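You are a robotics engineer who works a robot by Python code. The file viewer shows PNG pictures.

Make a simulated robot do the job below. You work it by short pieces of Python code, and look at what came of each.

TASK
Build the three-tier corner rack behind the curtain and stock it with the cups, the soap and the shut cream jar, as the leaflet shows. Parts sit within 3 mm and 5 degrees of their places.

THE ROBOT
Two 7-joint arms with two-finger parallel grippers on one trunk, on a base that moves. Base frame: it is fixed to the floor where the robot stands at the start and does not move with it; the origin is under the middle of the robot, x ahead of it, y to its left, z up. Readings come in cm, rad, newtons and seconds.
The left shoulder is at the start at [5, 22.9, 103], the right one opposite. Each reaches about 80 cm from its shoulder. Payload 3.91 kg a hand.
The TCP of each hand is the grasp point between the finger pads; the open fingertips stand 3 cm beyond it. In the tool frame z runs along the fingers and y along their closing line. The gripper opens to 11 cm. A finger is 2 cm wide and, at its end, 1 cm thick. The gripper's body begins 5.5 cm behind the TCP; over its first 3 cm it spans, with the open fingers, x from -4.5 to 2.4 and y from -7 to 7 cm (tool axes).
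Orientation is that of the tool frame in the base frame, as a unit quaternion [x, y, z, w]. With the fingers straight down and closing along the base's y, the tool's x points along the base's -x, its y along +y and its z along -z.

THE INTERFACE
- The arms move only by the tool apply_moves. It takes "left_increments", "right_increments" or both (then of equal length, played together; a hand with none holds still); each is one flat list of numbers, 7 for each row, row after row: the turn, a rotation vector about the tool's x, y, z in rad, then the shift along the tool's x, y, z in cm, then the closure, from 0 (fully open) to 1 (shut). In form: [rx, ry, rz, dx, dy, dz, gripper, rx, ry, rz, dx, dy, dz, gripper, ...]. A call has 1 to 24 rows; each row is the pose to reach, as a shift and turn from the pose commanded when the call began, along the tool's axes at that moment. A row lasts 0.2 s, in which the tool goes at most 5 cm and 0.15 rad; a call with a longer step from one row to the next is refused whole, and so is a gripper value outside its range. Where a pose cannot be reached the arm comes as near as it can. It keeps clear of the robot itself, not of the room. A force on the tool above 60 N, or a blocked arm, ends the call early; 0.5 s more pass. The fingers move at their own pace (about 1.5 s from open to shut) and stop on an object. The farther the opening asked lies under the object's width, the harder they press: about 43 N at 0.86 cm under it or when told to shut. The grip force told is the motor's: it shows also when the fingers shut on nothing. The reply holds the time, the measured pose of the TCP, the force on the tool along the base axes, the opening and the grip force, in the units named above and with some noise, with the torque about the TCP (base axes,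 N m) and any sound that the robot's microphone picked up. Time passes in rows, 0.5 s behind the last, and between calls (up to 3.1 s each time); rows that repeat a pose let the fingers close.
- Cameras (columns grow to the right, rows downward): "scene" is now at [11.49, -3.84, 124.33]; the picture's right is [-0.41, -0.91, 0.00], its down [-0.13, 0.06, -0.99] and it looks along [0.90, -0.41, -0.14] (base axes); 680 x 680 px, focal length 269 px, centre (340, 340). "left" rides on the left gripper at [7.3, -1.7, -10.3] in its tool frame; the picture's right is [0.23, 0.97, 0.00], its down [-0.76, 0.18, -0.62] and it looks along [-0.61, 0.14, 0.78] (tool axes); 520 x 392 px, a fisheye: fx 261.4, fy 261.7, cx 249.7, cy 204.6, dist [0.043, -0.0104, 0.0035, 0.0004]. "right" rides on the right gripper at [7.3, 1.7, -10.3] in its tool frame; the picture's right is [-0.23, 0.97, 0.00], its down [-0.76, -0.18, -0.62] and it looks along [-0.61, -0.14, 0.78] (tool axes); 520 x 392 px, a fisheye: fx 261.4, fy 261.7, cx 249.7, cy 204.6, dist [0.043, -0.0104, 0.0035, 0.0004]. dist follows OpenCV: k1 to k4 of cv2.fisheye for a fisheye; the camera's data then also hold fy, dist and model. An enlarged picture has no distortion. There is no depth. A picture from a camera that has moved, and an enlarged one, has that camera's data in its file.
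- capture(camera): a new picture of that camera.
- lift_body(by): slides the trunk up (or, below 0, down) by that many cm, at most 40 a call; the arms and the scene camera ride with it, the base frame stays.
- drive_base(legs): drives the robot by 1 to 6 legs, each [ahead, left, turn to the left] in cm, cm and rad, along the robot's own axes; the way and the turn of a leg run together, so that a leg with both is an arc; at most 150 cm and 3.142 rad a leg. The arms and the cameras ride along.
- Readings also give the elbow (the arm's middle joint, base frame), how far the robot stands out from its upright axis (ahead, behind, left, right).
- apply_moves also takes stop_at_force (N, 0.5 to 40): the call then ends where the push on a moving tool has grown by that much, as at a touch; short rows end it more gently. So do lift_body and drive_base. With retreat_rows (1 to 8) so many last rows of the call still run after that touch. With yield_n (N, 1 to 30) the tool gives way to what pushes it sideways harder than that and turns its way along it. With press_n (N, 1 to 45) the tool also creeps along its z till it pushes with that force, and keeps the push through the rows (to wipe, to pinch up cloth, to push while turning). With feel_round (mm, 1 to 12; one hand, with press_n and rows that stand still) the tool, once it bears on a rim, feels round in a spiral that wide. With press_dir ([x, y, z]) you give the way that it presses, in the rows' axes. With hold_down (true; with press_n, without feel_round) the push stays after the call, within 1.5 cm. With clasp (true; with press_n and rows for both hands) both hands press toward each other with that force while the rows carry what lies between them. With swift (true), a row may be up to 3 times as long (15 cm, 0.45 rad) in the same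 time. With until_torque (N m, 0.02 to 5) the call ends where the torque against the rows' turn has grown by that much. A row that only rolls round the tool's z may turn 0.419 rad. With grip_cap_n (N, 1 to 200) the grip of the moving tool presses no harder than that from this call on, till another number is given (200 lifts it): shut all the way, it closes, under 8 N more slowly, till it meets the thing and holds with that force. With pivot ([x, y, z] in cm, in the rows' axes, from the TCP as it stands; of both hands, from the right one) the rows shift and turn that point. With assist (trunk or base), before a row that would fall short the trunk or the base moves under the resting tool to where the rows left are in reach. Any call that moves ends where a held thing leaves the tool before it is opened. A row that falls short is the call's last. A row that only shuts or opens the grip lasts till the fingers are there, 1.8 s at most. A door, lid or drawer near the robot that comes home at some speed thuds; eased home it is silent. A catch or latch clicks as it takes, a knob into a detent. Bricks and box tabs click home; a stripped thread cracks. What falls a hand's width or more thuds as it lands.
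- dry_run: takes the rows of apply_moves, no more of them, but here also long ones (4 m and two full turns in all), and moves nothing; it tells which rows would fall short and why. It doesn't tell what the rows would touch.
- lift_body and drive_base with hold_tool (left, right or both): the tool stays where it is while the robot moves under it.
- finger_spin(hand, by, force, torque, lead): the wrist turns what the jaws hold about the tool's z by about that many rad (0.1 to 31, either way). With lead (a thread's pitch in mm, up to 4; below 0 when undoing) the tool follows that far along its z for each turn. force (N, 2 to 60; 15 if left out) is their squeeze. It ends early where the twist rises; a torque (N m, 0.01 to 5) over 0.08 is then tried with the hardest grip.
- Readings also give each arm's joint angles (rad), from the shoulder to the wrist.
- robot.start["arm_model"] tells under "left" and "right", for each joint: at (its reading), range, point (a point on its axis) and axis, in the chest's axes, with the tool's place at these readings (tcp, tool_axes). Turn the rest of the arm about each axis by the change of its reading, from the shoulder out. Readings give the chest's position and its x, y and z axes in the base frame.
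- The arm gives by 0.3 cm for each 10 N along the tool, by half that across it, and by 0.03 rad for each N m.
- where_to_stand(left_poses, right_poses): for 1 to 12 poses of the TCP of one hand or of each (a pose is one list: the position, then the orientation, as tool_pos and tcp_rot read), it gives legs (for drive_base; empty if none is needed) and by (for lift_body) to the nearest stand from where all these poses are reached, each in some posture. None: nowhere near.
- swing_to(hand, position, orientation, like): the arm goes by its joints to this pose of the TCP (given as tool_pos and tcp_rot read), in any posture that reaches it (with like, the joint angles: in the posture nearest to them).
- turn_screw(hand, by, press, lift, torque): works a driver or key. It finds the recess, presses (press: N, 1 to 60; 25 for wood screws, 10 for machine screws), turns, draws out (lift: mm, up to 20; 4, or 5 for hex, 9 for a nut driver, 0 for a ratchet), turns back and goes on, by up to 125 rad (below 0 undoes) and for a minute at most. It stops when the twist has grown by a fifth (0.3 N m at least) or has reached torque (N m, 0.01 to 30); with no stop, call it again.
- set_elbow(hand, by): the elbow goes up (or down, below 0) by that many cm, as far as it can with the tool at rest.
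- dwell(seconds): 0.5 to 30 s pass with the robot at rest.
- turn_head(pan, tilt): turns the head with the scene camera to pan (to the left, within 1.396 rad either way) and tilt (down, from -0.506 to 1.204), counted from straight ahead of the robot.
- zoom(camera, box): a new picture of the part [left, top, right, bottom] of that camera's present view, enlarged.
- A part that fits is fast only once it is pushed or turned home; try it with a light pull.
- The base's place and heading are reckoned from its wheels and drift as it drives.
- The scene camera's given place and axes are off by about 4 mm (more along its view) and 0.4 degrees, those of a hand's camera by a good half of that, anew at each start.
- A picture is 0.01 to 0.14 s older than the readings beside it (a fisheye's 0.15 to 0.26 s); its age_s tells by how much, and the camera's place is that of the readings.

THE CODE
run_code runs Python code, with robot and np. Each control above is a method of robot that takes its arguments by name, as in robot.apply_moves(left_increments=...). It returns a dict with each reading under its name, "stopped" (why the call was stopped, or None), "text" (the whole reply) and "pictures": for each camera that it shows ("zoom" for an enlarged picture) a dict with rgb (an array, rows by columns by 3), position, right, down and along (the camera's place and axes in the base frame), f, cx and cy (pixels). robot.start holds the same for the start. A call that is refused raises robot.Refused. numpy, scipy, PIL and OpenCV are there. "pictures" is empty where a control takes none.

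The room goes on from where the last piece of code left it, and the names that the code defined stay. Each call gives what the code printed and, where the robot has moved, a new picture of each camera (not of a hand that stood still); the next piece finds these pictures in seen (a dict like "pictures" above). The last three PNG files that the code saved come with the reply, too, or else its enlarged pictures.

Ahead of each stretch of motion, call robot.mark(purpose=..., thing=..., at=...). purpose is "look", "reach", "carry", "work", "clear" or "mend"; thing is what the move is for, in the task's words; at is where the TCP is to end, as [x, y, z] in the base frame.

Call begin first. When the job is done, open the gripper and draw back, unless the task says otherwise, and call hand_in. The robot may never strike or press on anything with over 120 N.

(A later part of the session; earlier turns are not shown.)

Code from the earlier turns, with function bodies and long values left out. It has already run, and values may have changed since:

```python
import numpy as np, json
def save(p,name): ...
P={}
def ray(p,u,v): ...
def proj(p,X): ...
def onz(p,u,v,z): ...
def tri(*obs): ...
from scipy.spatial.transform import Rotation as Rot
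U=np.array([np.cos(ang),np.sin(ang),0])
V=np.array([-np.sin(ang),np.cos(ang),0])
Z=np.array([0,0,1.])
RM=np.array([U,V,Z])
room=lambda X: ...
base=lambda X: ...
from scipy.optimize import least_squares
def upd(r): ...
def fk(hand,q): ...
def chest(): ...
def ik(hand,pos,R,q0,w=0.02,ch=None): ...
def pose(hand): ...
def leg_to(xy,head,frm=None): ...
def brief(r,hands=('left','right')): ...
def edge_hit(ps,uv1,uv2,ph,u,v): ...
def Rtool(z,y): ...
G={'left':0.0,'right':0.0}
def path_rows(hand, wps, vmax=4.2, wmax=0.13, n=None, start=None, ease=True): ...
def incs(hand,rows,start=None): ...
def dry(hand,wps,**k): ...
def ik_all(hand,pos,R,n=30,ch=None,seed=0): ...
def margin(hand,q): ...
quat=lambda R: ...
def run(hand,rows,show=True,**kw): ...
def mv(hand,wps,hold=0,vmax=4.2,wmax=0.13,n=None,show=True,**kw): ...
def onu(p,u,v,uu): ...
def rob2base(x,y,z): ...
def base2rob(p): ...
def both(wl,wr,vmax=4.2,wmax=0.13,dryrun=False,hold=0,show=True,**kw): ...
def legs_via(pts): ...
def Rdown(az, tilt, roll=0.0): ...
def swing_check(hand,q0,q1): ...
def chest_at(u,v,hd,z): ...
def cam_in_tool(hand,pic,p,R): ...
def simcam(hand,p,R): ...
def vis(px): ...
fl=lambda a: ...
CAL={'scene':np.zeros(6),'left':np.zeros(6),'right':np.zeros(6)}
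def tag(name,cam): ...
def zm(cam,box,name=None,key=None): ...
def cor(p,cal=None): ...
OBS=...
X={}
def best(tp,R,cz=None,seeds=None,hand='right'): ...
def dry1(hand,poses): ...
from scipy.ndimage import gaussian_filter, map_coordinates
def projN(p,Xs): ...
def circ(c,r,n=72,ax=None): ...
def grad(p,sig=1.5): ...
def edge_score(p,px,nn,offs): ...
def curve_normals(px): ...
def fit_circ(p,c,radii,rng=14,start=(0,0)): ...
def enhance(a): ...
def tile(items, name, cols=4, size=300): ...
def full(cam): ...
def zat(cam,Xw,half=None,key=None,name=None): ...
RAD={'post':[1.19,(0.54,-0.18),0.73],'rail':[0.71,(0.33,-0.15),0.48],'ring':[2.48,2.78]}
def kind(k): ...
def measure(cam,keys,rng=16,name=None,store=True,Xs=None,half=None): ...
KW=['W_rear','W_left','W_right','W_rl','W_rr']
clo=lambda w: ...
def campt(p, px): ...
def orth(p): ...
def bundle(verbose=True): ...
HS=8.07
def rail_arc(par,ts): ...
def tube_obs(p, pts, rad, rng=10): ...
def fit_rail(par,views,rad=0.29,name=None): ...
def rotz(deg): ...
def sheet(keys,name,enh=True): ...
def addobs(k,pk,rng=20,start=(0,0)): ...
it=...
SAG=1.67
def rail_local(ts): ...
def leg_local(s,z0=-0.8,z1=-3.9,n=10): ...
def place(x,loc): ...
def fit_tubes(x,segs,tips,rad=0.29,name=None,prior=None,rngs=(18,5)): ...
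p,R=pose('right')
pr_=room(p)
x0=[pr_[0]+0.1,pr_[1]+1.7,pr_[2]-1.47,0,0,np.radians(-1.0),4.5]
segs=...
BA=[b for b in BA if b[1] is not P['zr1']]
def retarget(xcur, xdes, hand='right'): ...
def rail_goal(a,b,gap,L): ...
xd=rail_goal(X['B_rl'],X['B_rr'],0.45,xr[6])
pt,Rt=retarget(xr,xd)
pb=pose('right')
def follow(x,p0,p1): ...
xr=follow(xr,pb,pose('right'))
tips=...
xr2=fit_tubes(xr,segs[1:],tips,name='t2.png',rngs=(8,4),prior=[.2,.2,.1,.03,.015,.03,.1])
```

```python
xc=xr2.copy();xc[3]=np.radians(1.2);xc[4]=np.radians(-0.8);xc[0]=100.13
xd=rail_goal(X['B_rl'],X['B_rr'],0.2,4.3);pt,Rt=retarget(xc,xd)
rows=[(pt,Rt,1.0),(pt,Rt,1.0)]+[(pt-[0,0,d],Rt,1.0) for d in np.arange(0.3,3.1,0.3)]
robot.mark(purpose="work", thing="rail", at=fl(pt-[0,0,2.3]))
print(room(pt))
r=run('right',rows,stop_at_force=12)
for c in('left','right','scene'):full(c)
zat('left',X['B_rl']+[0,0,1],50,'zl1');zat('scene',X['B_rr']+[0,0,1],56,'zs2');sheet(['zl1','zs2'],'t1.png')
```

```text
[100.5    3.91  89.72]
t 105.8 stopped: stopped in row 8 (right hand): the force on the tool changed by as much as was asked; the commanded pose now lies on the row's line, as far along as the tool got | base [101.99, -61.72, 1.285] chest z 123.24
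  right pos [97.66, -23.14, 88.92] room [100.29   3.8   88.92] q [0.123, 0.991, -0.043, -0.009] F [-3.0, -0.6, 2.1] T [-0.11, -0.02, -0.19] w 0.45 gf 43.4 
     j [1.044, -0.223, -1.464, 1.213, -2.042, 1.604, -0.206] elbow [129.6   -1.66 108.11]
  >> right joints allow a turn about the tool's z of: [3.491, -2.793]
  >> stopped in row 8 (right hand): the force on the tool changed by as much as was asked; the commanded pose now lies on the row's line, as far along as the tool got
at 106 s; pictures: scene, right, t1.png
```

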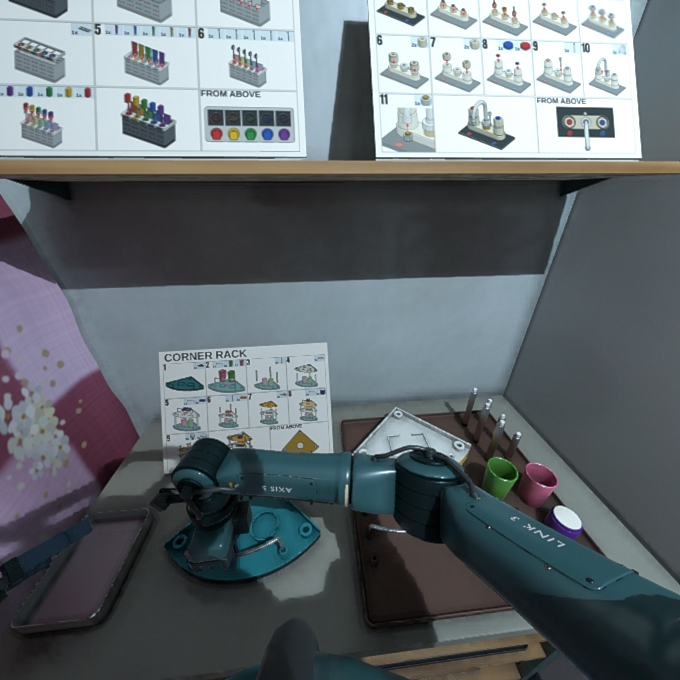

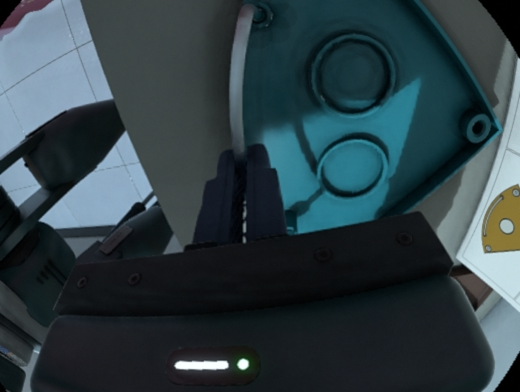

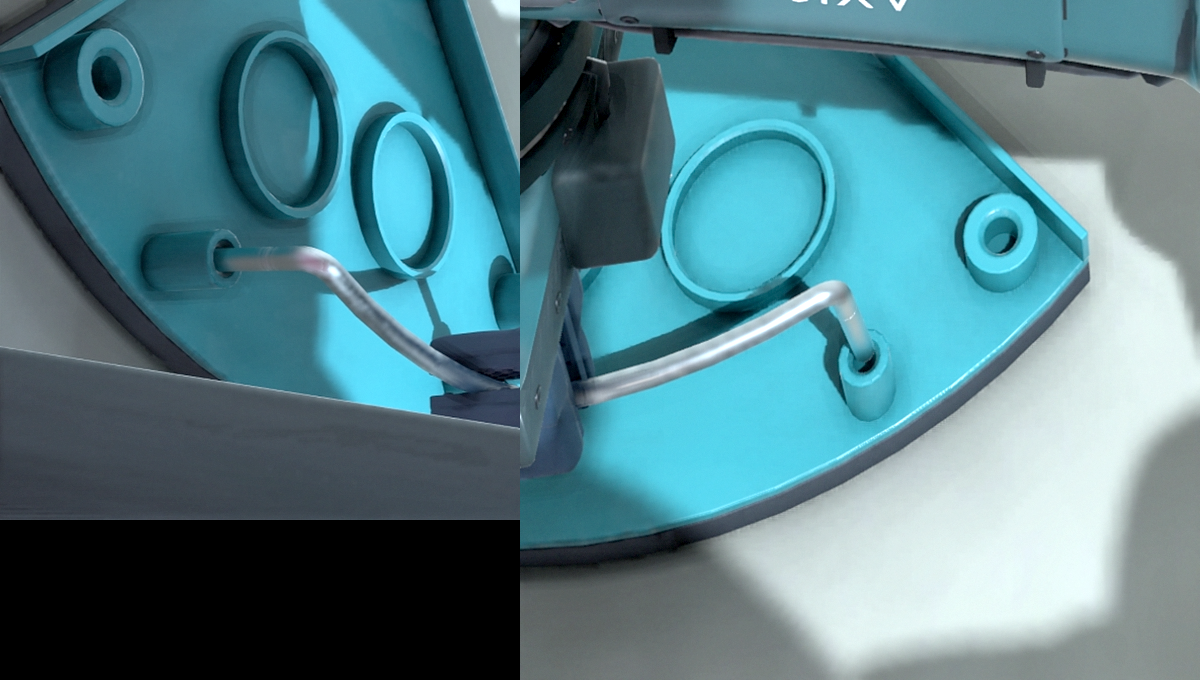

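```python
zat('left',X['B_rr']+[0,0,2],43,'zl2');zat('right',X['B_rl']+[0,0,2],43,'zr1');zm('right',[190,60,310,180],None,'zr3')
zat('scene',X['B_rr']+[0,0,1.5],20,'zs3')
tile([(P['zl1'],(250,260),70,[projN(cor(P['zl1']),X['B_rl']+np.outer(np.arange(0,3,.25),Z))],'L'),(P['zs3'],(340,340),200,[projN(cor(P['zs3']),X['B_rr']+np.outer(np.arange(0,4,.25),Z))],'R'),(P['zr1'],(280,100),100,[projN(cor(P['zr1']),X['B_rl']+np.outer(np.arange(0,3.7,.25),Z))],'L')],'t1.png',cols=3,size=500)
x0=np.array([100.0,5.4,87.6,0.0,np.radians(-4),np.radians(-1.6),4.3])
xr3=fit_tubes(x0,segs[1:],[('zl1',lambda x:[-HS,0,-1.75],(263,259))],name='t2.png',rngs=(16,8,4),prior=[.3,.3,.3,.06,.06,.03,.01])
print('tips',room(place(xr3,[-HS,0,-xr3[6]])[0]),room(place(xr3,[HS,0,-xr3[6]])[0]))
```

```text
pose [99.96  5.24 87.56] [ 2.55 -6.67 -1.69] [4.3] sd [0.02 0.02 0.03] [0.69 0.37 0.18] cost 12.7
tips [92.45  5.68 82.37] [108.47   5.16  84.23]
at 106 s; pictures: t1.png, t2.png
```

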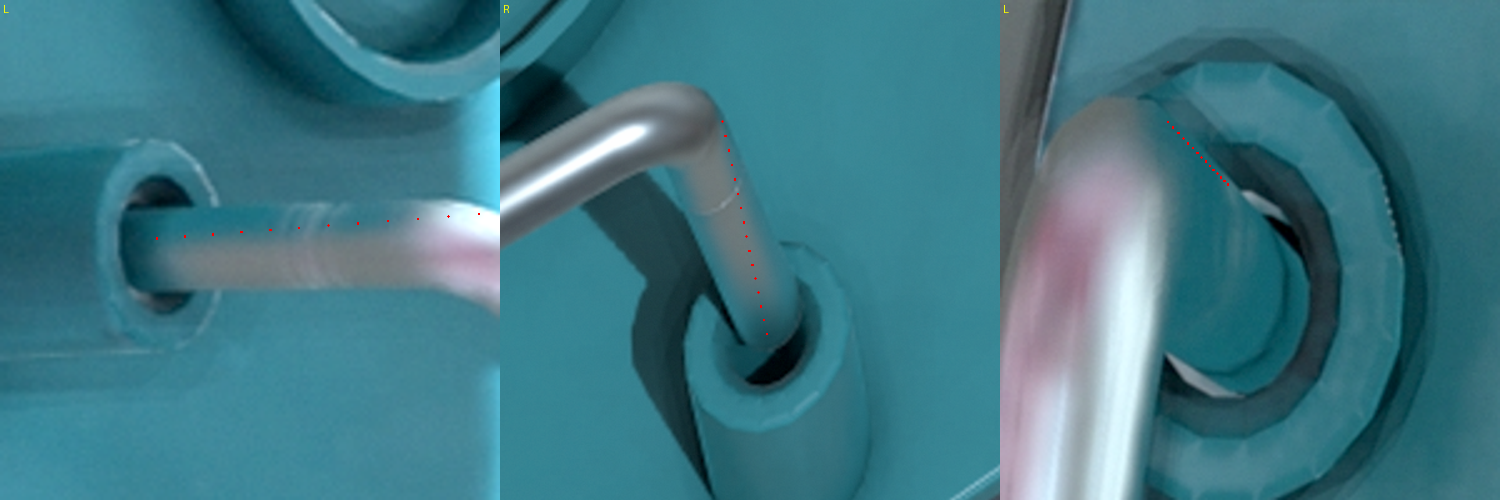

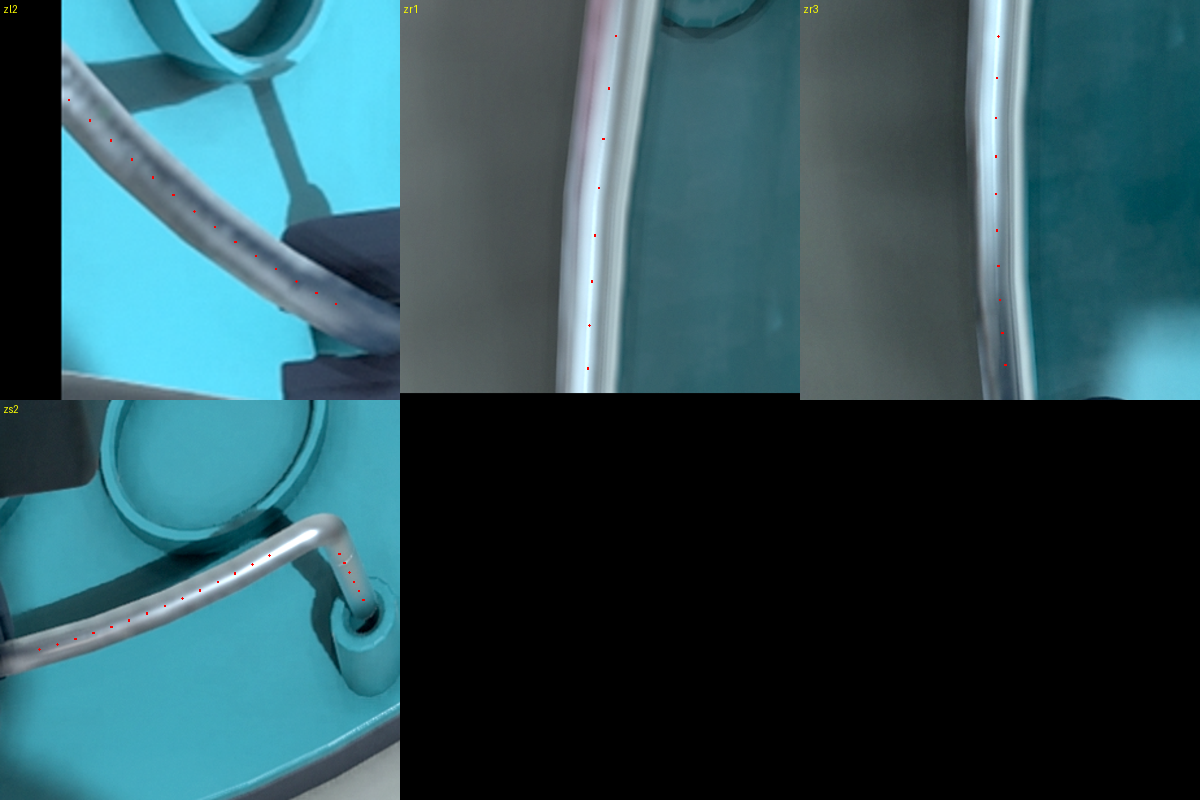

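```python
def about(pivot,rv,shift=(0,0,0),hand='right',pr=None):
    p,R=pr if pr is not None else pose(hand);D=Rot.from_rotvec(rv).as_matrix();return np.array(pivot)+D@(p-pivot)+np.array(shift),D@R
robot.mark(purpose="mend", thing="rail", at=fl(base([100.3,3.7,88.9])))
p1,R1=about(X['B_rl'],np.radians(-1.0)*Z,0.05*Z)
r=mv('right',[(p1,R1,1.0)],n=2,hold=1)
full('scene');zat('scene',X['B_rr']+[0,0,1.5],20,'zs3')
tile([(P['zs3'],(340,340),200,[projN(cor(P['zs3']),X['B_rr']+np.outer(np.arange(0,4,.25),Z))],'R')],'t1.png',cols=1,size=500)
```

```text
t 106.8 stopped: None | base [101.99, -61.73, 1.285] chest z 123.25
  right pos [97.7, -23.18, 88.94] room [100.34   3.77  88.94] q [0.128, 0.991, -0.043, -0.011] F [-4.0, 0.7, -1.5] T [0.07, 0.18, 0.01] w 0.45 gf 42.9 
     j [1.042, -0.216, -1.463, 1.223, -2.044, 1.6, -0.192] elbow [129.49  -1.52 108.21]
  >> right joints allow a turn about the tool's z of: [3.491, -2.793]
at 107 s; pictures: scene, t1.png
```

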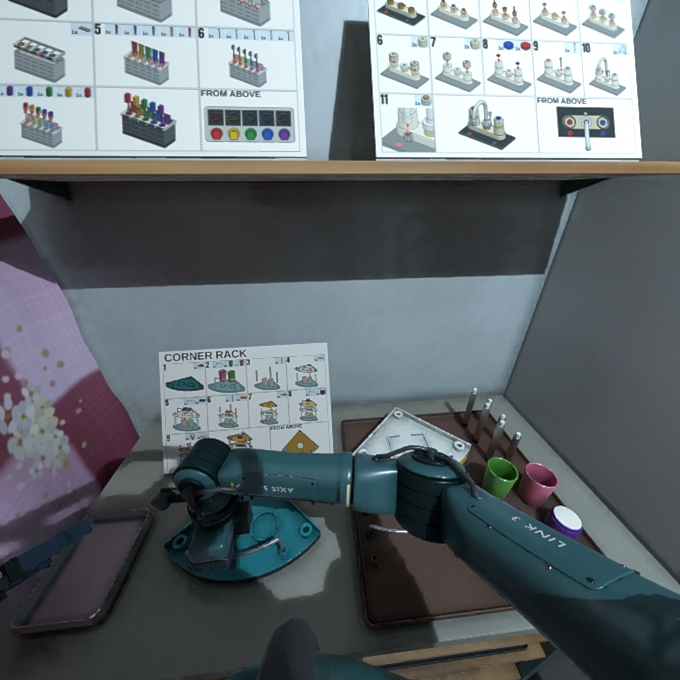

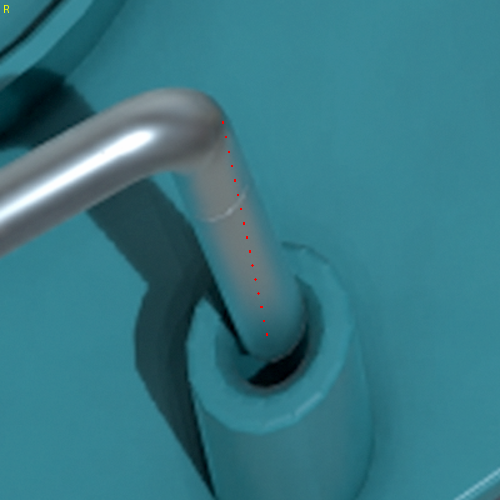

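```python
p1,R1=about(X['B_rl'],np.radians(-0.25)*Z+np.radians(4.6)*V,-0.1*U)
r=mv('right',[(p1,R1,1.0)],n=6,stop_at_force=12)
for c in('left','scene'):full(c)
zat('scene',X['B_rr']+[0,0,1.5],20,'zs3');zat('left',X['B_rl']+[0,0,1],50,'zl1')
tile([(P['zl1'],(250,260),70,[projN(cor(P['zl1']),X['B_rl']+np.outer(np.arange(0,3,.25),Z))],'L'),(P['zs3'],(340,340),200,[projN(cor(P['zs3']),X['B_rr']+np.outer(np.arange(0,4,.25),Z))],'R')],'t1.png',cols=2,size=500)
```

```text
t 108.2 stopped: None | base [101.99, -61.73, 1.285] chest z 123.25
  right pos [97.93, -23.27, 88.29] room [100.59   3.75  88.29] q [0.128, 0.99, -0.037, -0.046] F [-3.0, -0.3, 0.2] T [-0.02, 0.05, 0.0] w 0.45 gf 42.9 
     j [1.016, -0.159, -1.452, 1.29, -2.056, 1.539, -0.194] elbow [131.53  -1.84 107.52]
  >> right joints allow a turn about the tool's z of: [3.491, -2.793]
at 108 s; pictures: scene, right, t1.png
```

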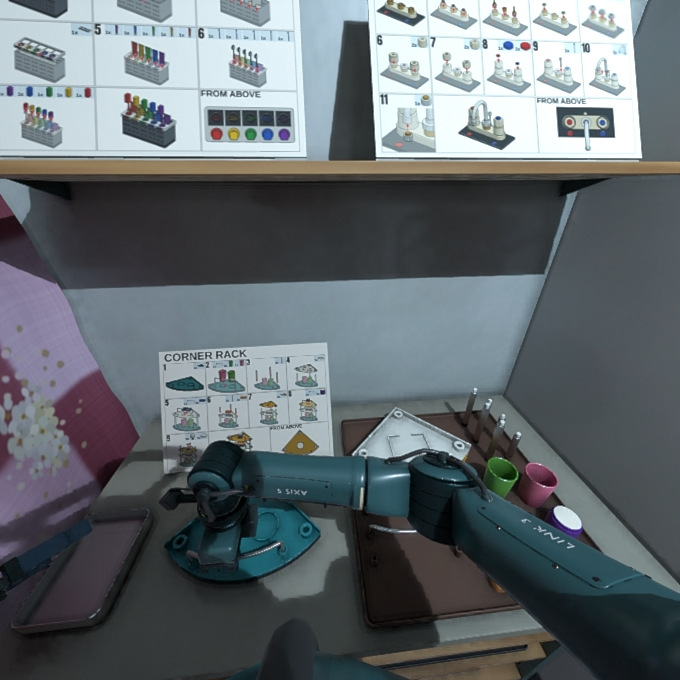

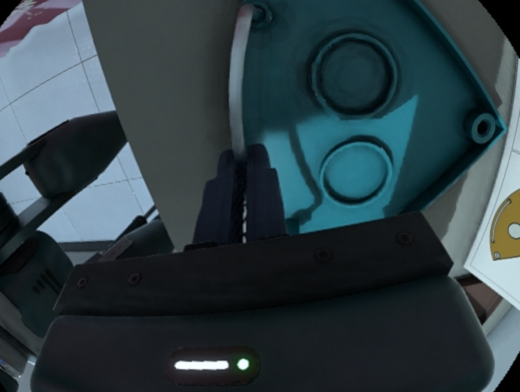

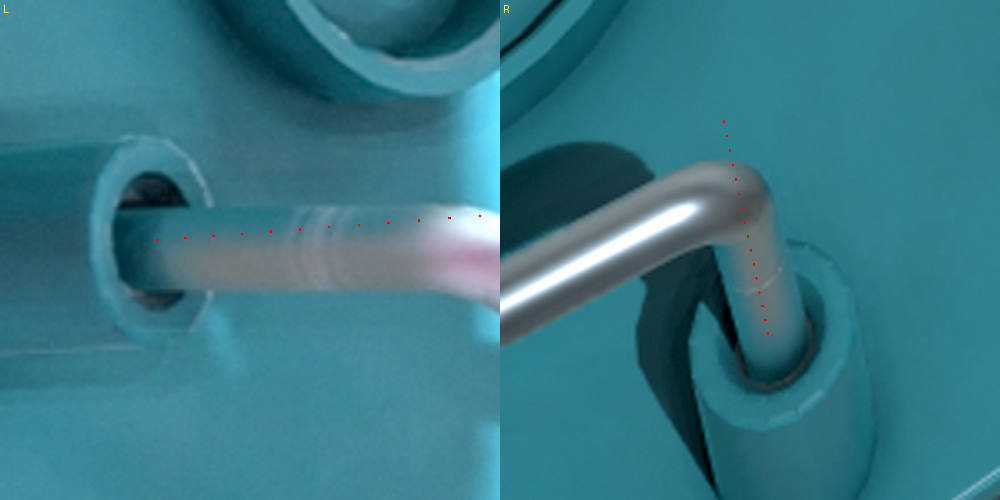

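```python
robot.mark(purpose="work", thing="rail", at=fl(base([100.5,3.9,87.5])))
p,R=pose('right');p1=p+0.15*V-0.15*U
rows=[(p1-[0,0,d],R,1.0) for d in np.arange(0.1,1.9,0.2)]
r=run('right',rows,stop_at_force=22)
def railview(a='B_rl',b='B_rr',name='t1.png'):
    for c in('left','scene'):full(c)
    zat('scene',X[b]+[0,0,1.5],20,'zs3');zat('left',X[a]+[0,0,1],43,'zl1')
    tile([(P['zl1'],projN(cor(P['zl1']),X[a]+Z)[0],80,[projN(cor(P['zl1']),X[a]+np.outer(np.arange(0,3.1,.25),Z))],'L'),(P['zs3'],(340,340),200,[projN(cor(P['zs3']),X[b]+np.outer(np.arange(0,3.1,.25),Z))],'R')],name,cols=2,size=500)
railview()
```

```text
t 110.8 stopped: stopped in row 9 (right hand): the force on the tool changed by as much as was asked; the commanded pose now lies on the row's line, as far along as the tool got | base [101.98, -61.72, 1.285] chest z 123.24
  right pos [97.84, -23.17, 87.55] room [100.47   3.82  87.55] q [0.128, 0.99, -0.039, -0.046] F [0.6, -3.6, 3.4] T [-0.12, 0.0, -0.04] w 0.45 gf 43.0 
     j [1.007, -0.166, -1.463, 1.262, -2.058, 1.522, -0.209] elbow [131.08  -1.55 106.96]
  >> right joints allow a turn about the tool's z of: [3.491, -2.793]
  >> stopped in row 9 (right hand): the force on the tool changed by as much as was asked; the commanded pose now lies on the row's line, as far along as the tool got
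at 111 s; pictures: scene, right, t1.png
```

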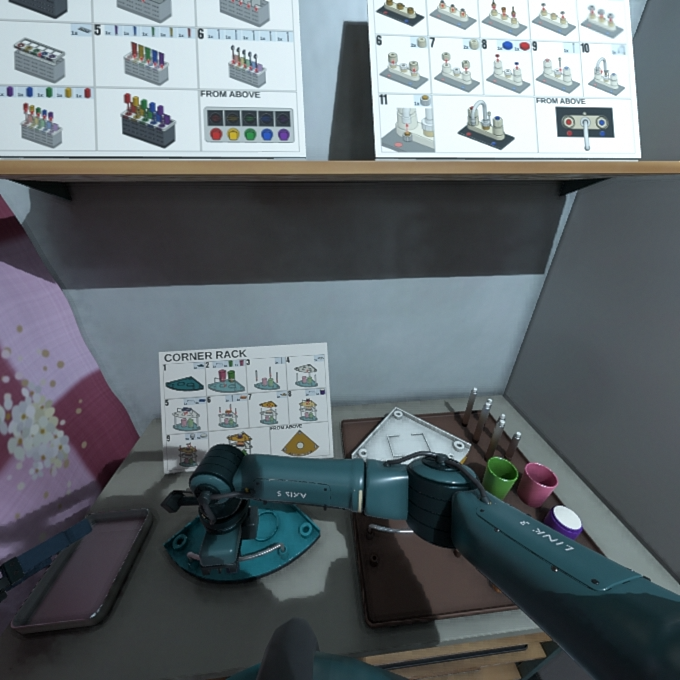

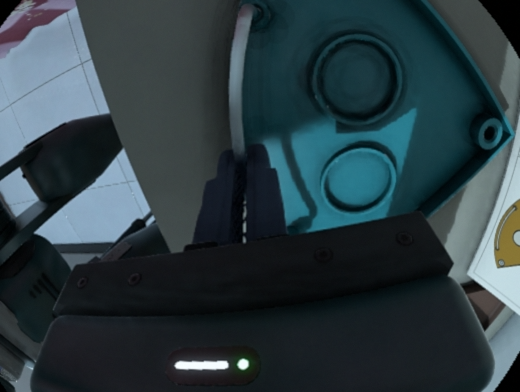

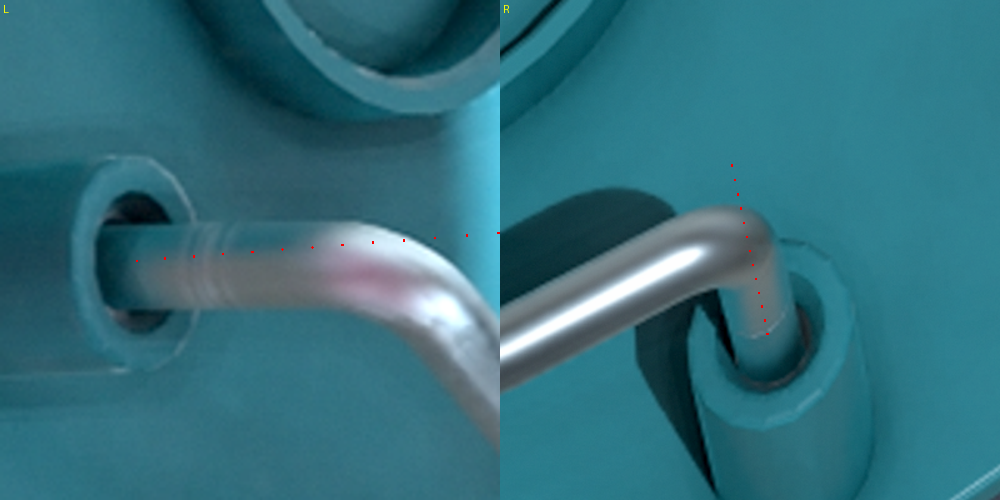

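```python
p,R=pose('right');p1=p-0.06*V
rows=[(p1+[0,0,d],R,1.0) for d in (0.1,0.2,0.3,0.4,0.5,0.5,0.5)]
r=run('right',rows,stop_at_force=10)
railview()
```

```text
t 112.3 stopped: None | base [101.99, -61.73, 1.285] chest z 123.25
  right pos [97.92, -23.18, 88.07] room [100.55   3.83  88.07] q [0.128, 0.99, -0.037, -0.045] F [0.3, 0.2, -0.1] T [-0.06, -0.08, -0.03] w 0.45 gf 43.1 
     j [1.014, -0.164, -1.459, 1.272, -2.054, 1.529, -0.202] elbow [131.58  -1.53 107.4 ]
  >> right joints allow a turn about the tool's z of: [3.491, -2.793]
at 112 s; pictures: scene, right, t1.png
```

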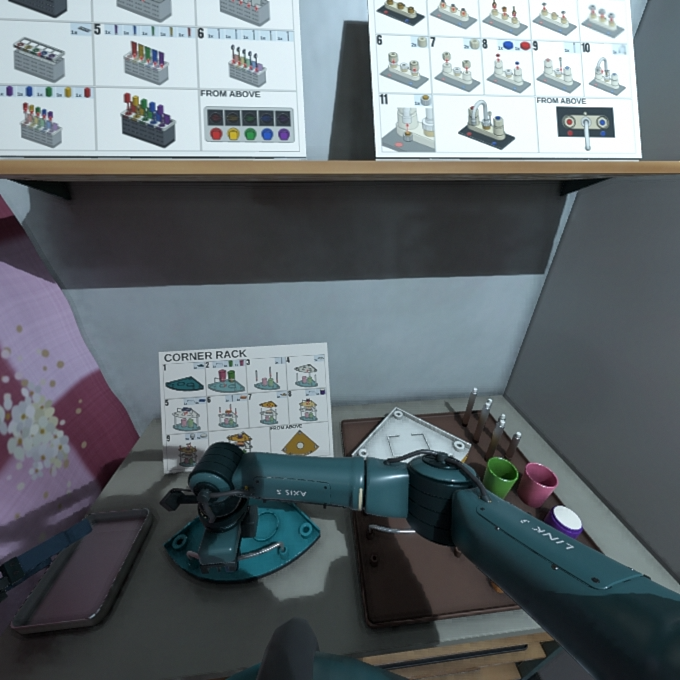

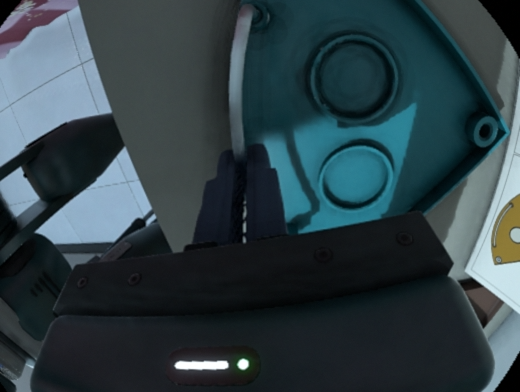

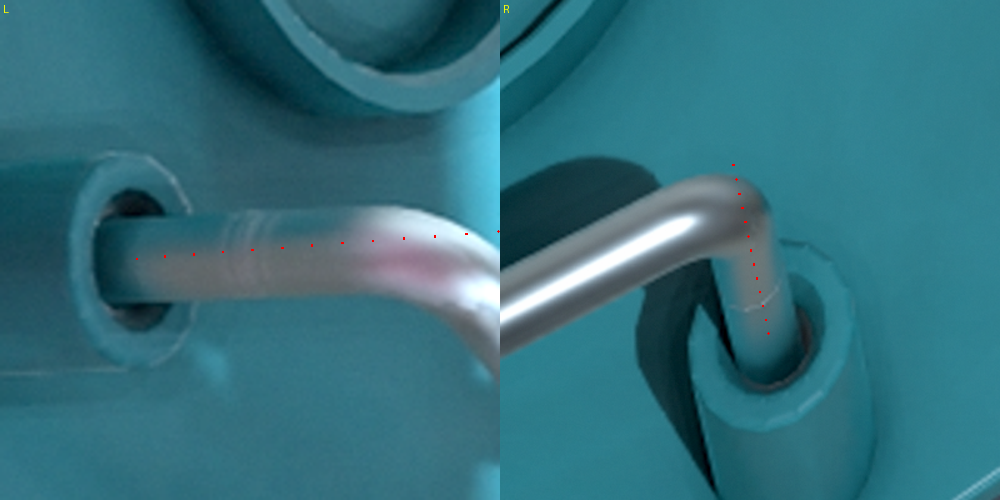

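```python
p,R=pose('right')
rows=[(p-[0,0,d],R,1.0) for d in np.arange(0.3,2.3,0.2)]
r=run('right',rows,stop_at_force=36)
print(r['text'][-400:])
railview()
```

```text
t 114.7 stopped: None | base [101.99, -61.73, 1.285] chest z 123.24
  right pos [97.79, -23.34, 86.96] room [100.47   3.64  86.96] q [0.128, 0.99, -0.037, -0.049] F [4.7, -4.9, 23.4] T [-0.08, -0.04, -0.08] w 0.46 gf 42.9 
     j [1.0, -0.169, -1.473, 1.25, -2.063, 1.501, -0.215] elbow [131.02  -2.21 107.01]
  >> right joints allow a turn about the tool's z of: [3.491, -2.793]
1, -0.215]
right_elbow: [125.66, -37.14, 107.01]
right joints allow a turn about the tool's z of: [3.491, -2.793]
trunk travel left (down, up): [-45.1, 5.2]
robot x, y, heading: [101.99, -61.73, 1.285]
stands out: [42.3, 29.5, 51.7, 29.5]
chest position: [102.03, -61.93, 123.24]
chest axes: [[0.2832, 0.9591, 0.0018], [-0.9591, 0.2832, 0.0012], [0.0006, -0.002, 1.0]]
head pan, tilt: [-0.099, 0.501]
at 115 s; pictures: scene, right, t1.png
```

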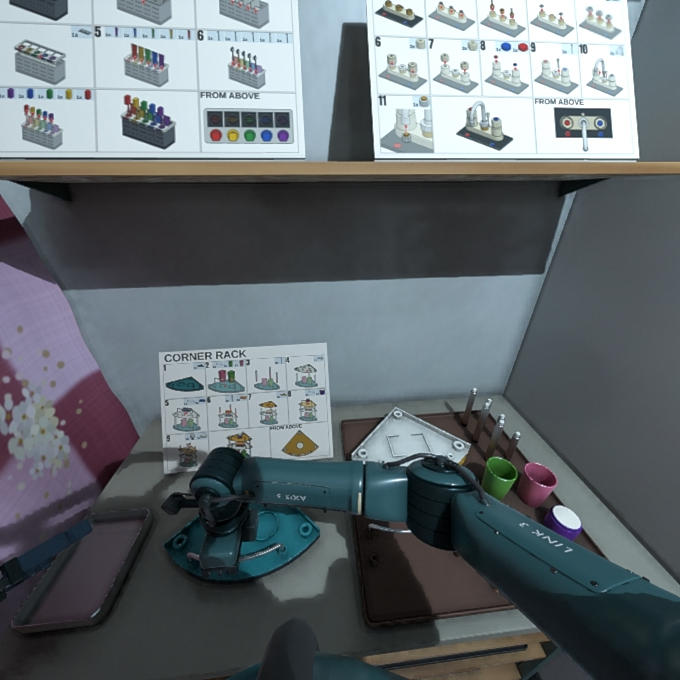

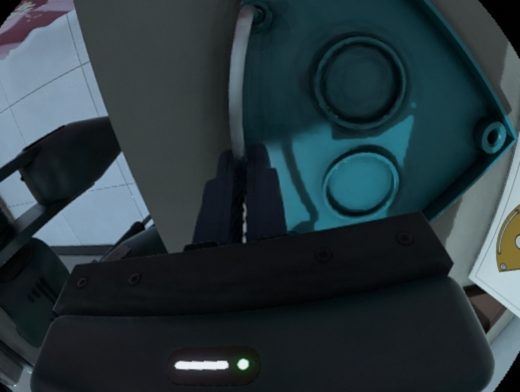

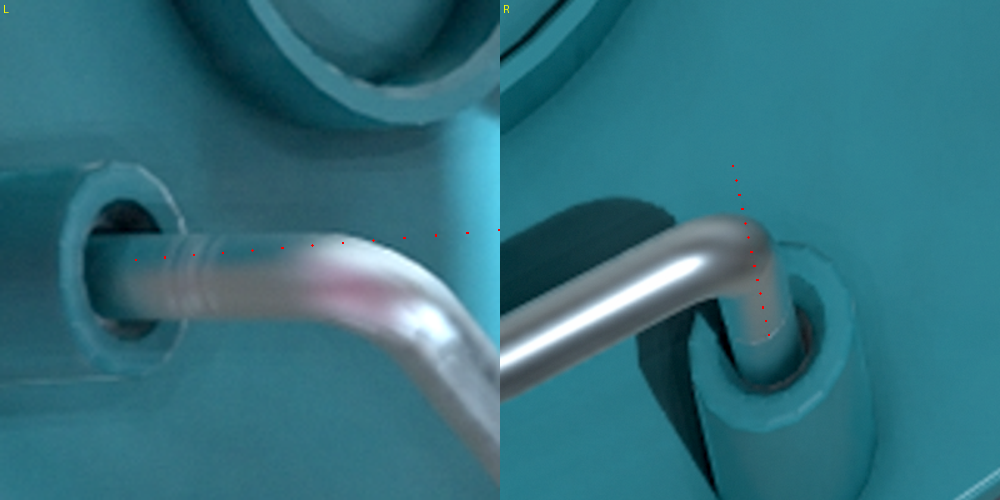

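```python
p,R=pose('right')
robot.mark(purpose="clear", thing="rail", at=fl(p+[0,0,10]))
rows=[(p+[0,0,0.7],R,1.0),(p+[0,0,0.7],R,clo(3.0))]
G['right']=clo(3.0)
Rup=Rdown(150,0)
rows+=path_rows('right',[(p+[0,0,6],R,clo(3.0)),(base([122,9,101]),Rup,clo(8))],start=(p+[0,0,0.7],R))
r=run('right',rows)
railview(name='t1.png')
zm('scene',[470,435,600,565],'z1.png','zc_s')
```

```text
t 118.1 stopped: None | base [101.99, -61.73, 1.285] chest z 123.25
  right pos [120.15, -23.74, 99.89] room [122.12   9.23  99.89] q [0.391, 0.92, 0.0, 0.003] F [0.2, 0.2, 0.2] T [-0.01, 0.0, 0.01] w 8.04 gf 0.1 
     j [1.234, 0.449, -1.314, 1.829, -1.84, 1.752, 0.264] elbow [149.89  -0.52 114.12]
  >> right joints allow a turn about the tool's z of: [2.793, -3.316]
at 118 s; pictures: scene, right, t1.png, z1.png
```

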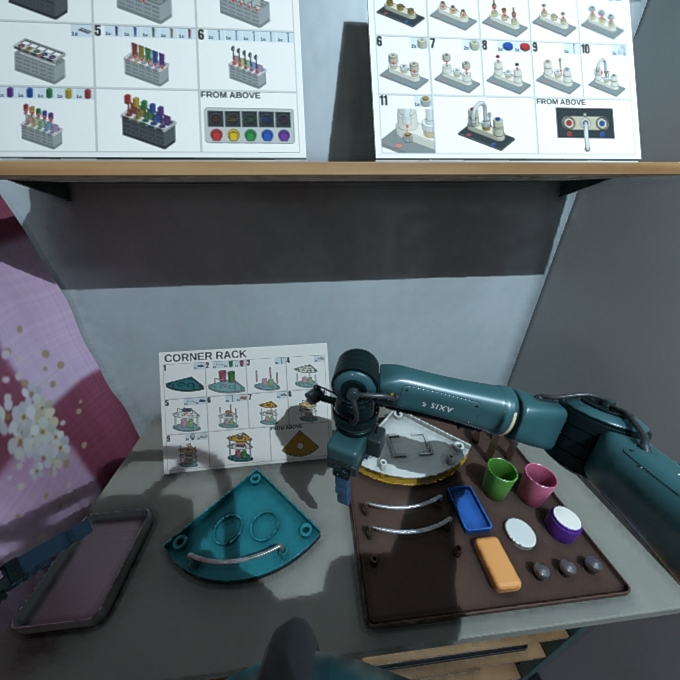

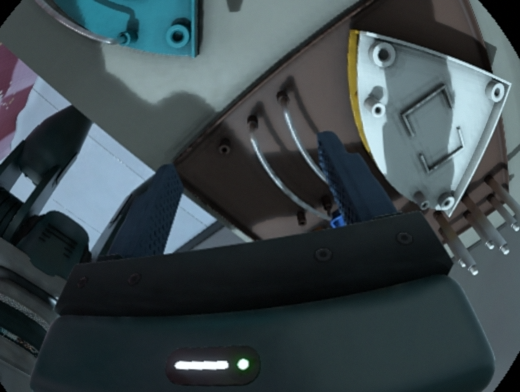

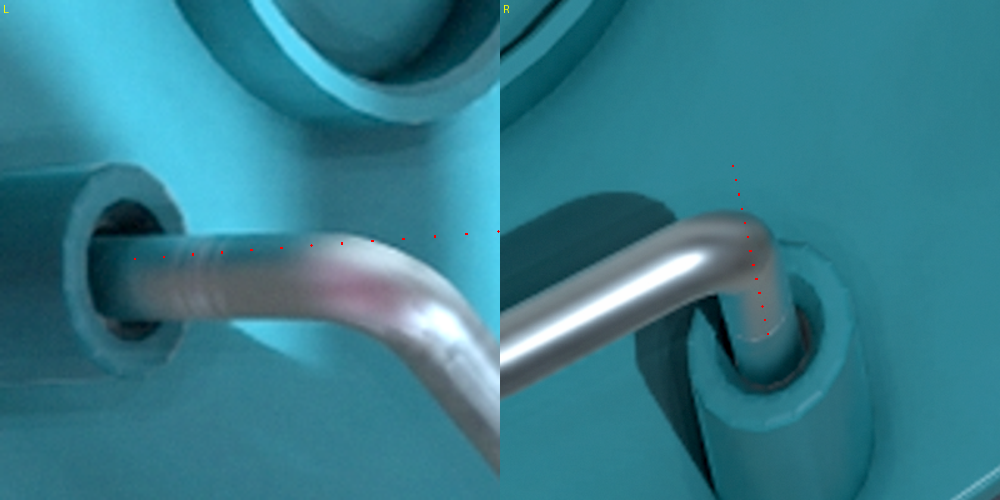

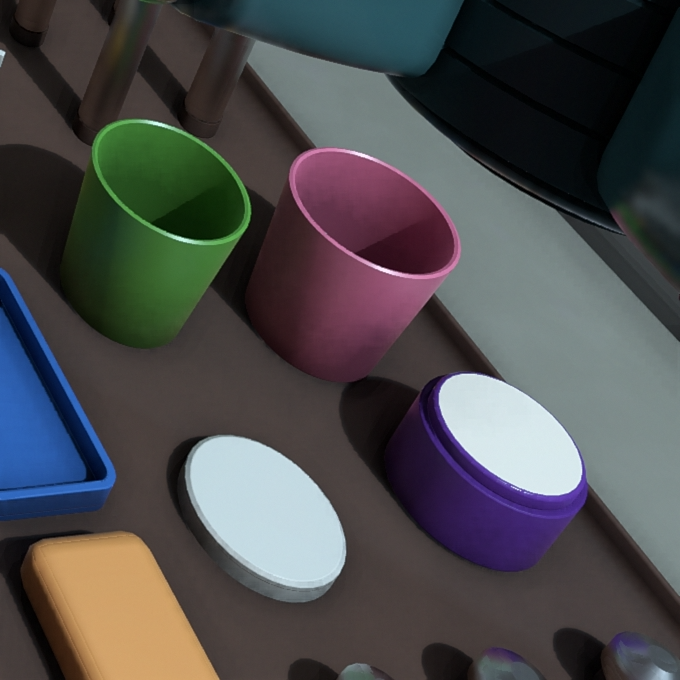

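```python
o6=measure('right',['W_rear','W_left','W_rl','W_right'],rng=16,name=None)
bundle(False);print({c:np.r_[CAL[c][:3],np.degrees(CAL[c][3:])] for c in CAL},[room(X[k]) for k in KW])
def edge_obs(p,px,nn,rng):
    g=grad(p);offs=np.arange(-rng,rng+.01,0.25);H,W=p['rgb'].shape[:2];out=[]
    for i in range(len(px)):
        if not(rng+2<px[i,0]<W-rng-2 and rng+2<px[i,1]<H-rng-2): continue
        q=px[i]+np.outer(offs,nn[i])
        s=sum((map_coordinates(gx,q.T[::-1],order=1)*nn[i,0]+map_coordinates(gy,q.T[::-1],order=1)*nn[i,1])**2 for gx,gy in g)
        out.append((i,px[i]+offs[np.argmax(s)]*nn[i],nn[i],s.max()))
    return out
def ell_from_pts(pk,pts,z):
    A=np.array([room(onz(cor(P[pk]),u,v,z))[:2] for u,v in pts])
    s=least_squares(lambda x:np.linalg.norm(A-x[:2],axis=1)-x[2],[*A.mean(0),2]);return s.x,np.abs(s.fun).max()
print(room(tri((cor(P['zc_s']),171.5,182),(cor(P['zf_r2']),93,380),(cor(P['z16b']),258,478))[0]))
for zz in (87.5,88,88.5,89):
    print(zz,ell_from_pts('zc_s',[(92,148),(135,119),(251,207),(208,245),(135,212),(215,145)],zz),ell_from_pts('zf_r2',[(5,385),(100,297),(105,462),(30,440),(35,323),(165,440)],zz),ell_from_pts('zc_s',[(289,175),(330,148),(461,250),(418,279),(330,240),(420,180)],zz))
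for zz in (80,80.3,80.6):
    print(zz,ell_from_pts('zc_s',[(61,275),(80,316),(138,348),(175,332)],zz),ell_from_pts('zc_s',[(246,303),(275,352),(337,381),(372,368)],zz),ell_from_pts('zc_s',[(386,468),(420,535),(500,571),(538,555)],zz))
```

```text
{'scene': array([ 0.18, -0.27, -0.61, -0.07, -0.17,  0.19]), 'left': array([-0.18, -0.3 , -0.58,  0.07, -0.05,  0.08]), 'right': array([ 0.24,  0.05, -0.23, -0.18,  0.13, -0.05])} [array([138.97,  34.26,  86.09]), array([126.64,  22.49,  86.1 ]), array([150.75,  21.94,  86.11]), array([130.51,  18.78,  87.13]), array([146.69,  18.43,  87.13])]
[154.98  12.63  89.1 ]
87.5 (array([156.39,  13.6 ,   2.98]), np.float64(0.11277017163340908)) (array([155.25,  12.85,   3.06]), np.float64(0.1664492681363705)) (array([163.77,  11.22,   3.  ]), np.float64(0.11467044178856689))
88 (array([156.02,  13.28,   2.95]), np.float64(0.11172983830143846)) (array([155.15,  12.82,   3.03]), np.float64(0.1645333332840324)) (array([163.33,  10.92,   2.98]), np.float64(0.11361257786283208))
88.5 (array([155.65,  12.96,   2.93]), np.float64(0.11068950482637652)) (array([155.05,  12.78,   2.99]), np.float64(0.16261739877157577)) (array([162.89,  10.63,   2.95]), np.float64(0.11255471405946027))
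89 (array([155.27,  12.65,   2.9 ]), np.float64(0.10964917165143362)) (array([154.94,  12.74,   2.96]), np.float64(0.16070146410708697)) (array([162.45,  10.33,   2.92]), np.float64(0.111496850085675))
80 (array([155.78,  13.13,   2.33]), np.float64(0.0025909649733062423)) (array([163.25,  10.89,   2.4 ]), np.float64(0.03075295908729192)) (array([164.02,   3.68,   2.45]), np.float64(0.11596707524703076))
80.3 (array([155.59,  12.96,   2.32]), np.float64(0.0025783668990895237)) (array([163.02,  10.74,   2.39]), np.float64(0.0306034286414425)) (array([163.79,   3.57,   2.44]), np.float64(0.11540320794915315))
80.6 (array([155.4 ,  12.8 ,   2.31]), np.float64(0.0025657688227256337)) (array([162.79,  10.58,   2.38]), np.float64(0.030453898147338343)) (array([163.56,   3.45,   2.43]), np.float64(0.11483933908426369))
at 118 s; pictures: 235_zoom.png, 236_zoom.png, 237_zoom.png
```

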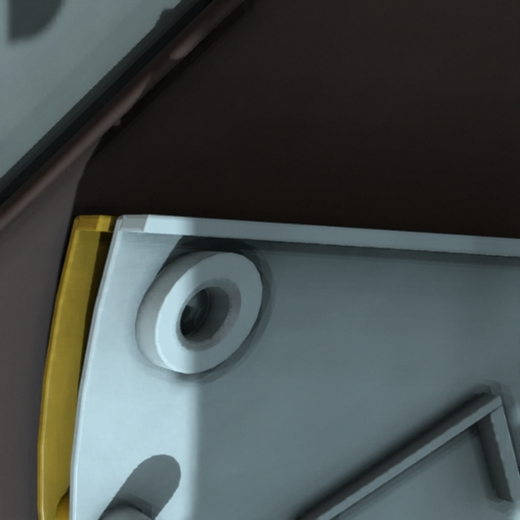

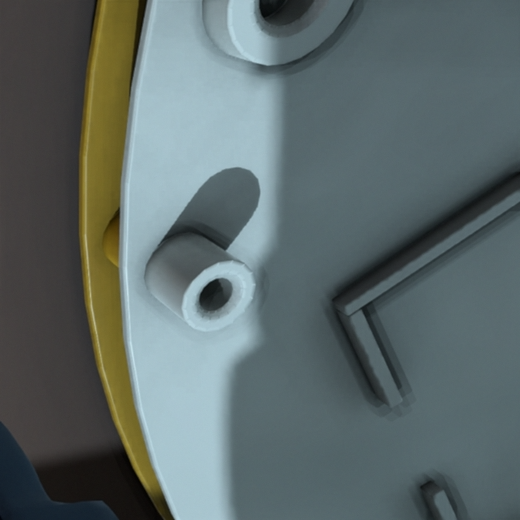

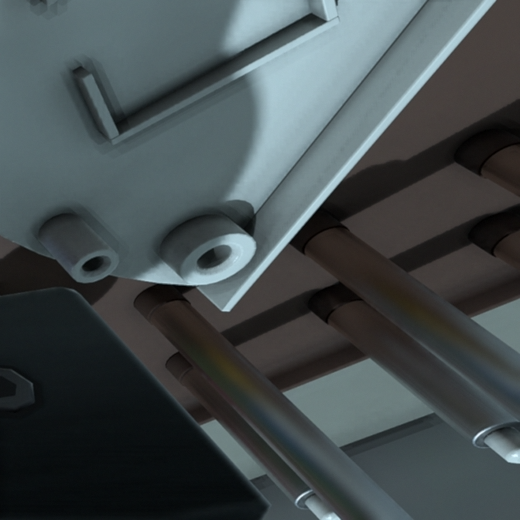

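```python
RAD['ring']=[2.56,2.82]
def remeasure(keys,cams,rng=14,name=None,zfix=True,show=True):
    ob={k:[] for k in keys};items=[]
    for cam,ks in cams.items():
        full(cam)
        for k in (ks or keys):
            z=zat(cam,X[k]);c,o,s,cv=fit_circ(z,X[k],RAD[kind(k)],rng=rng);z.pop('_g',None)
            ob[k].append((cor(z),*c));items.append((z,c,max(30,0.75*np.ptp(np.vstack(cv),axis=0).max()),[a[::3] for a in cv],'%s %s %s %.2f'%(cam,k,o.round(1),s)))
    out={}
    for k in keys:
        s=' | '.join('%s %s'%(o[0]['cam'],room(onz(*o,X[k][2]))[:2]) for o in ob[k])
        if len(ob[k])>1: x,e=tri(*ob[k]);s+=' | tri %s %s'%(room(x),e)
        if show: print(k,room(X[k]),'->',s)
        out[k]=ob[k]
    if name: tile(items,name,cols=5,size=240)
    return out
for k in('B_cl','B_cr'):
    X[k]=tri(*[(cor(P[n]),u,v) for n,u,v in OBS[k]])[0]
o=remeasure(['B_rear','B_left','B_right','B_cl','B_cr'],{'scene':None,'left':None,'right':['B_right']},name='t1.png')
```

```text
B_rear [100.64  21.17  82.84] -> scene [100.67  21.13] | left [100.55  21.02] | tri [100.66  21.13  82.78] [0.03, 0.03]
B_left [88.24  9.41 82.85] -> scene [88.24  9.42] | left [88.21  9.29] | tri [88.25  9.36 82.84] [0.06, 0.06]
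B_right [112.37   8.76  82.82] -> scene [112.39   8.75] | left [112.3    8.73] | right [112.55   8.73] | tri [112.46   8.75  82.76] [0.08, 0.02, 0.09]
B_cl [96.75 11.01 82.24] -> scene [96.73 11.01] | left [96.82 10.94] | tri [96.76 10.94 82.29] [0.03, 0.03]
B_cr [104.02  10.88  82.21] -> scene [103.98  10.81] | left [103.78  10.74] | tri [103.97  10.83  82.11] [0.03, 0.03]
at 118 s; pictures: t1.png
```

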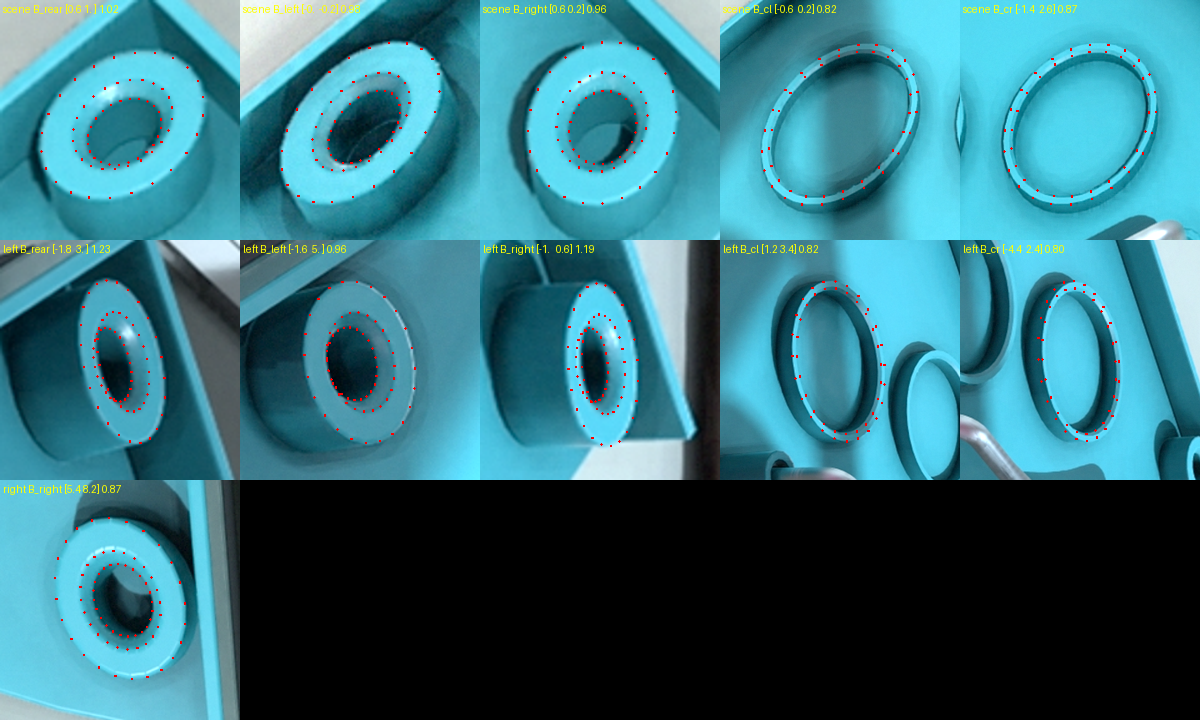

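```python
Rcup=Rdown(163,0)
gp=base([162.3,10.2,88.9])
robot.mark(purpose="reach", thing="pink cup", at=fl(gp))
w=[(base([156,10.0,98.5]),Rcup,clo(8.2)),(gp+[0,0,6.0],Rcup,clo(8.2))]
dry('right',w)
r=mv('right',w)
zm('right',[160,10,340,190],'z1.png','zc_r')
```

```text
right 12 every row is in reach
t 120.9 stopped: None | base [101.99, -61.73, 1.285] chest z 123.25
  right pos [159.12, -33.34, 94.92] room [162.24  10.4   94.92] q [0.277, 0.961, 0.0, 0.0] F [0.2, -0.2, -0.1] T [0.0, -0.04, 0.03] w 8.15 gf 0.2 
     j [1.045, 1.29, -1.21, 1.562, -1.71, 1.428, -1.04] elbow [167.41 -18.65 118.56]
  >> right joints allow a turn about the tool's z of: [4.014, -1.92]
at 121 s; pictures: scene, right, z1.png
```

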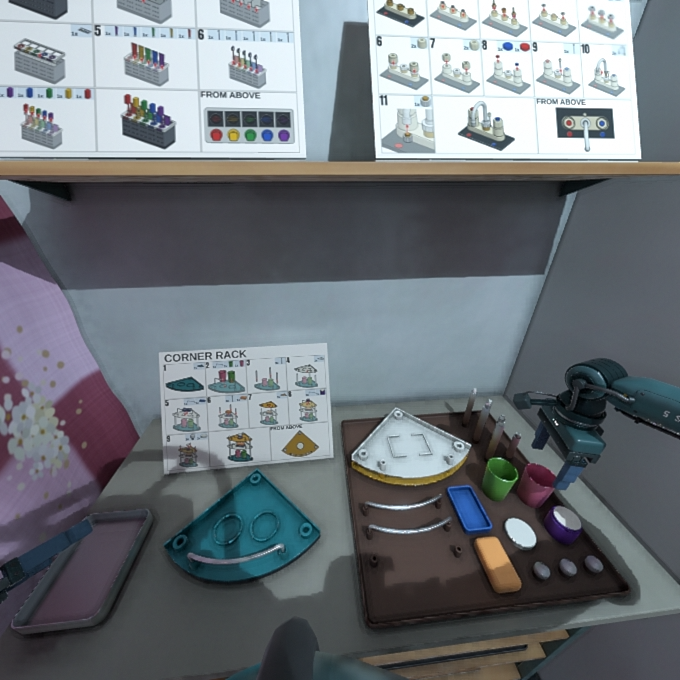

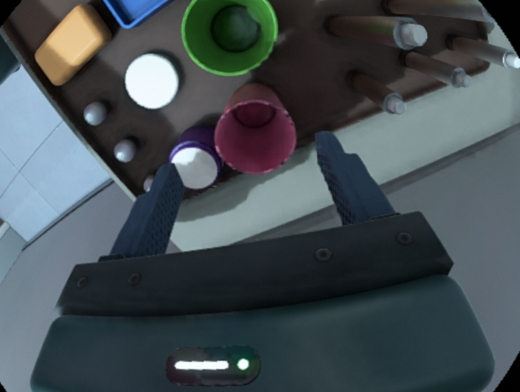

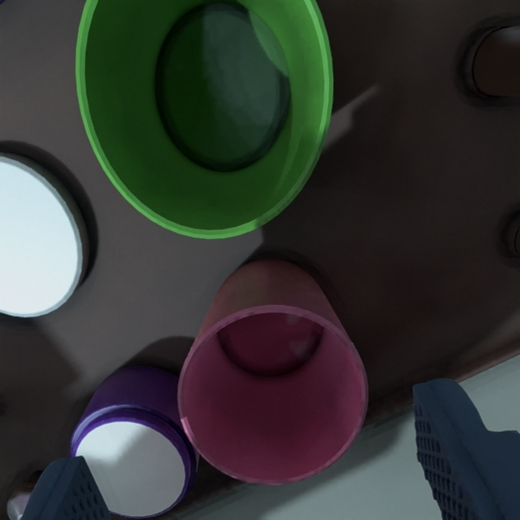

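```python
def fit_circle3(x,views,rngs=(10,4),name=None,free_r=True,prior=(1,1,1,.3),arcs=None):
    x=np.array(x,float);xi=x.copy();N=72
    for rng in rngs:
        ob=[]
        for j,k in enumerate(views):
            pc=cor(P[k]);px=projN(pc,circ(base(x[:3]),x[3],N));nn=curve_normals(px);o=edge_obs(P[k],px,nn,rng)
            if arcs and arcs[j] is not None: o=[a for a in o if (a[0]*360/N-arcs[j][0])%360<=(arcs[j][1]-arcs[j][0])]
            ob.append((pc,o))
        def res(x):
            r=[]
            for pc,o in ob:
                px=projN(pc,circ(base(x[:3]),x[3],N));sc=np.linalg.norm(base(x[:3])-pc['position'])/pc['f']/0.02
                r+=[(px[i]-q)@n*sc for i,q,n,_ in o]
            return np.r_[r,(x-xi)/prior]
        s=least_squares(res,x,loss='cauchy');x=s.x
    return x,[(P[k],projN(pc,base(x[:3]))[0],np.ptp(projN(pc,circ(base(x[:3]),x[3])),axis=0).max()*0.65,[projN(pc,circ(base(x[:3]),x[3],36))],k) for k,(pc,o) in zip(views,ob)]
print('pink',[ell_from_pts('zc_r',[(177,395),(272,305),(368,392),(273,485),(205,330),(340,457)],zz) for zz in(89,89.3,89.6)])
print('green',[ell_from_pts('zc_r',[(76,70),(212,239),(333,90),(120,190),(300,190)],zz) for zz in(89,89.3,89.6)])
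xp,i1=fit_circle3([162.3,10.2,89.3,2.95],['zc_r','zc_s'],rngs=(12,3));xg,i2=fit_circle3([155.1,12.5,89.3,2.95],['zc_r','zc_s'],rngs=(12,3));print(xp,xg)
tile(i1+i2,'t1.png')
zm('right',[360,0,520,160],'z1.png','zp_r2');zm('right',[20,0,230,210],'z2.png','zk_r')
zm('scene',[455,375,545,465],None,'zp_s2');zm('scene',[500,500,613,613],None,'zk_s');zm('scene',[435,480,548,593],None,'zd_s')
```

```text
pink [(array([162.42,  10.98,   2.83]), np.float64(0.024318939067104584)), (array([162.3 ,  11.05,   2.78]), np.float64(0.023875997354863898)), (array([162.18,  11.11,   2.72]), np.float64(0.0234330556431388))]
green [(array([155.38,  13.2 ,   2.8 ]), np.float64(0.020667325442418782)), (array([155.38,  13.22,   2.75]), np.float64(0.02029089368024195)), (array([155.39,  13.25,   2.7 ]), np.float64(0.019914461892028168))]
[162.25  10.4   88.99   2.78] [154.94  12.42  89.36   2.79]
at 121 s; pictures: t1.png, z1.png, z2.png
```

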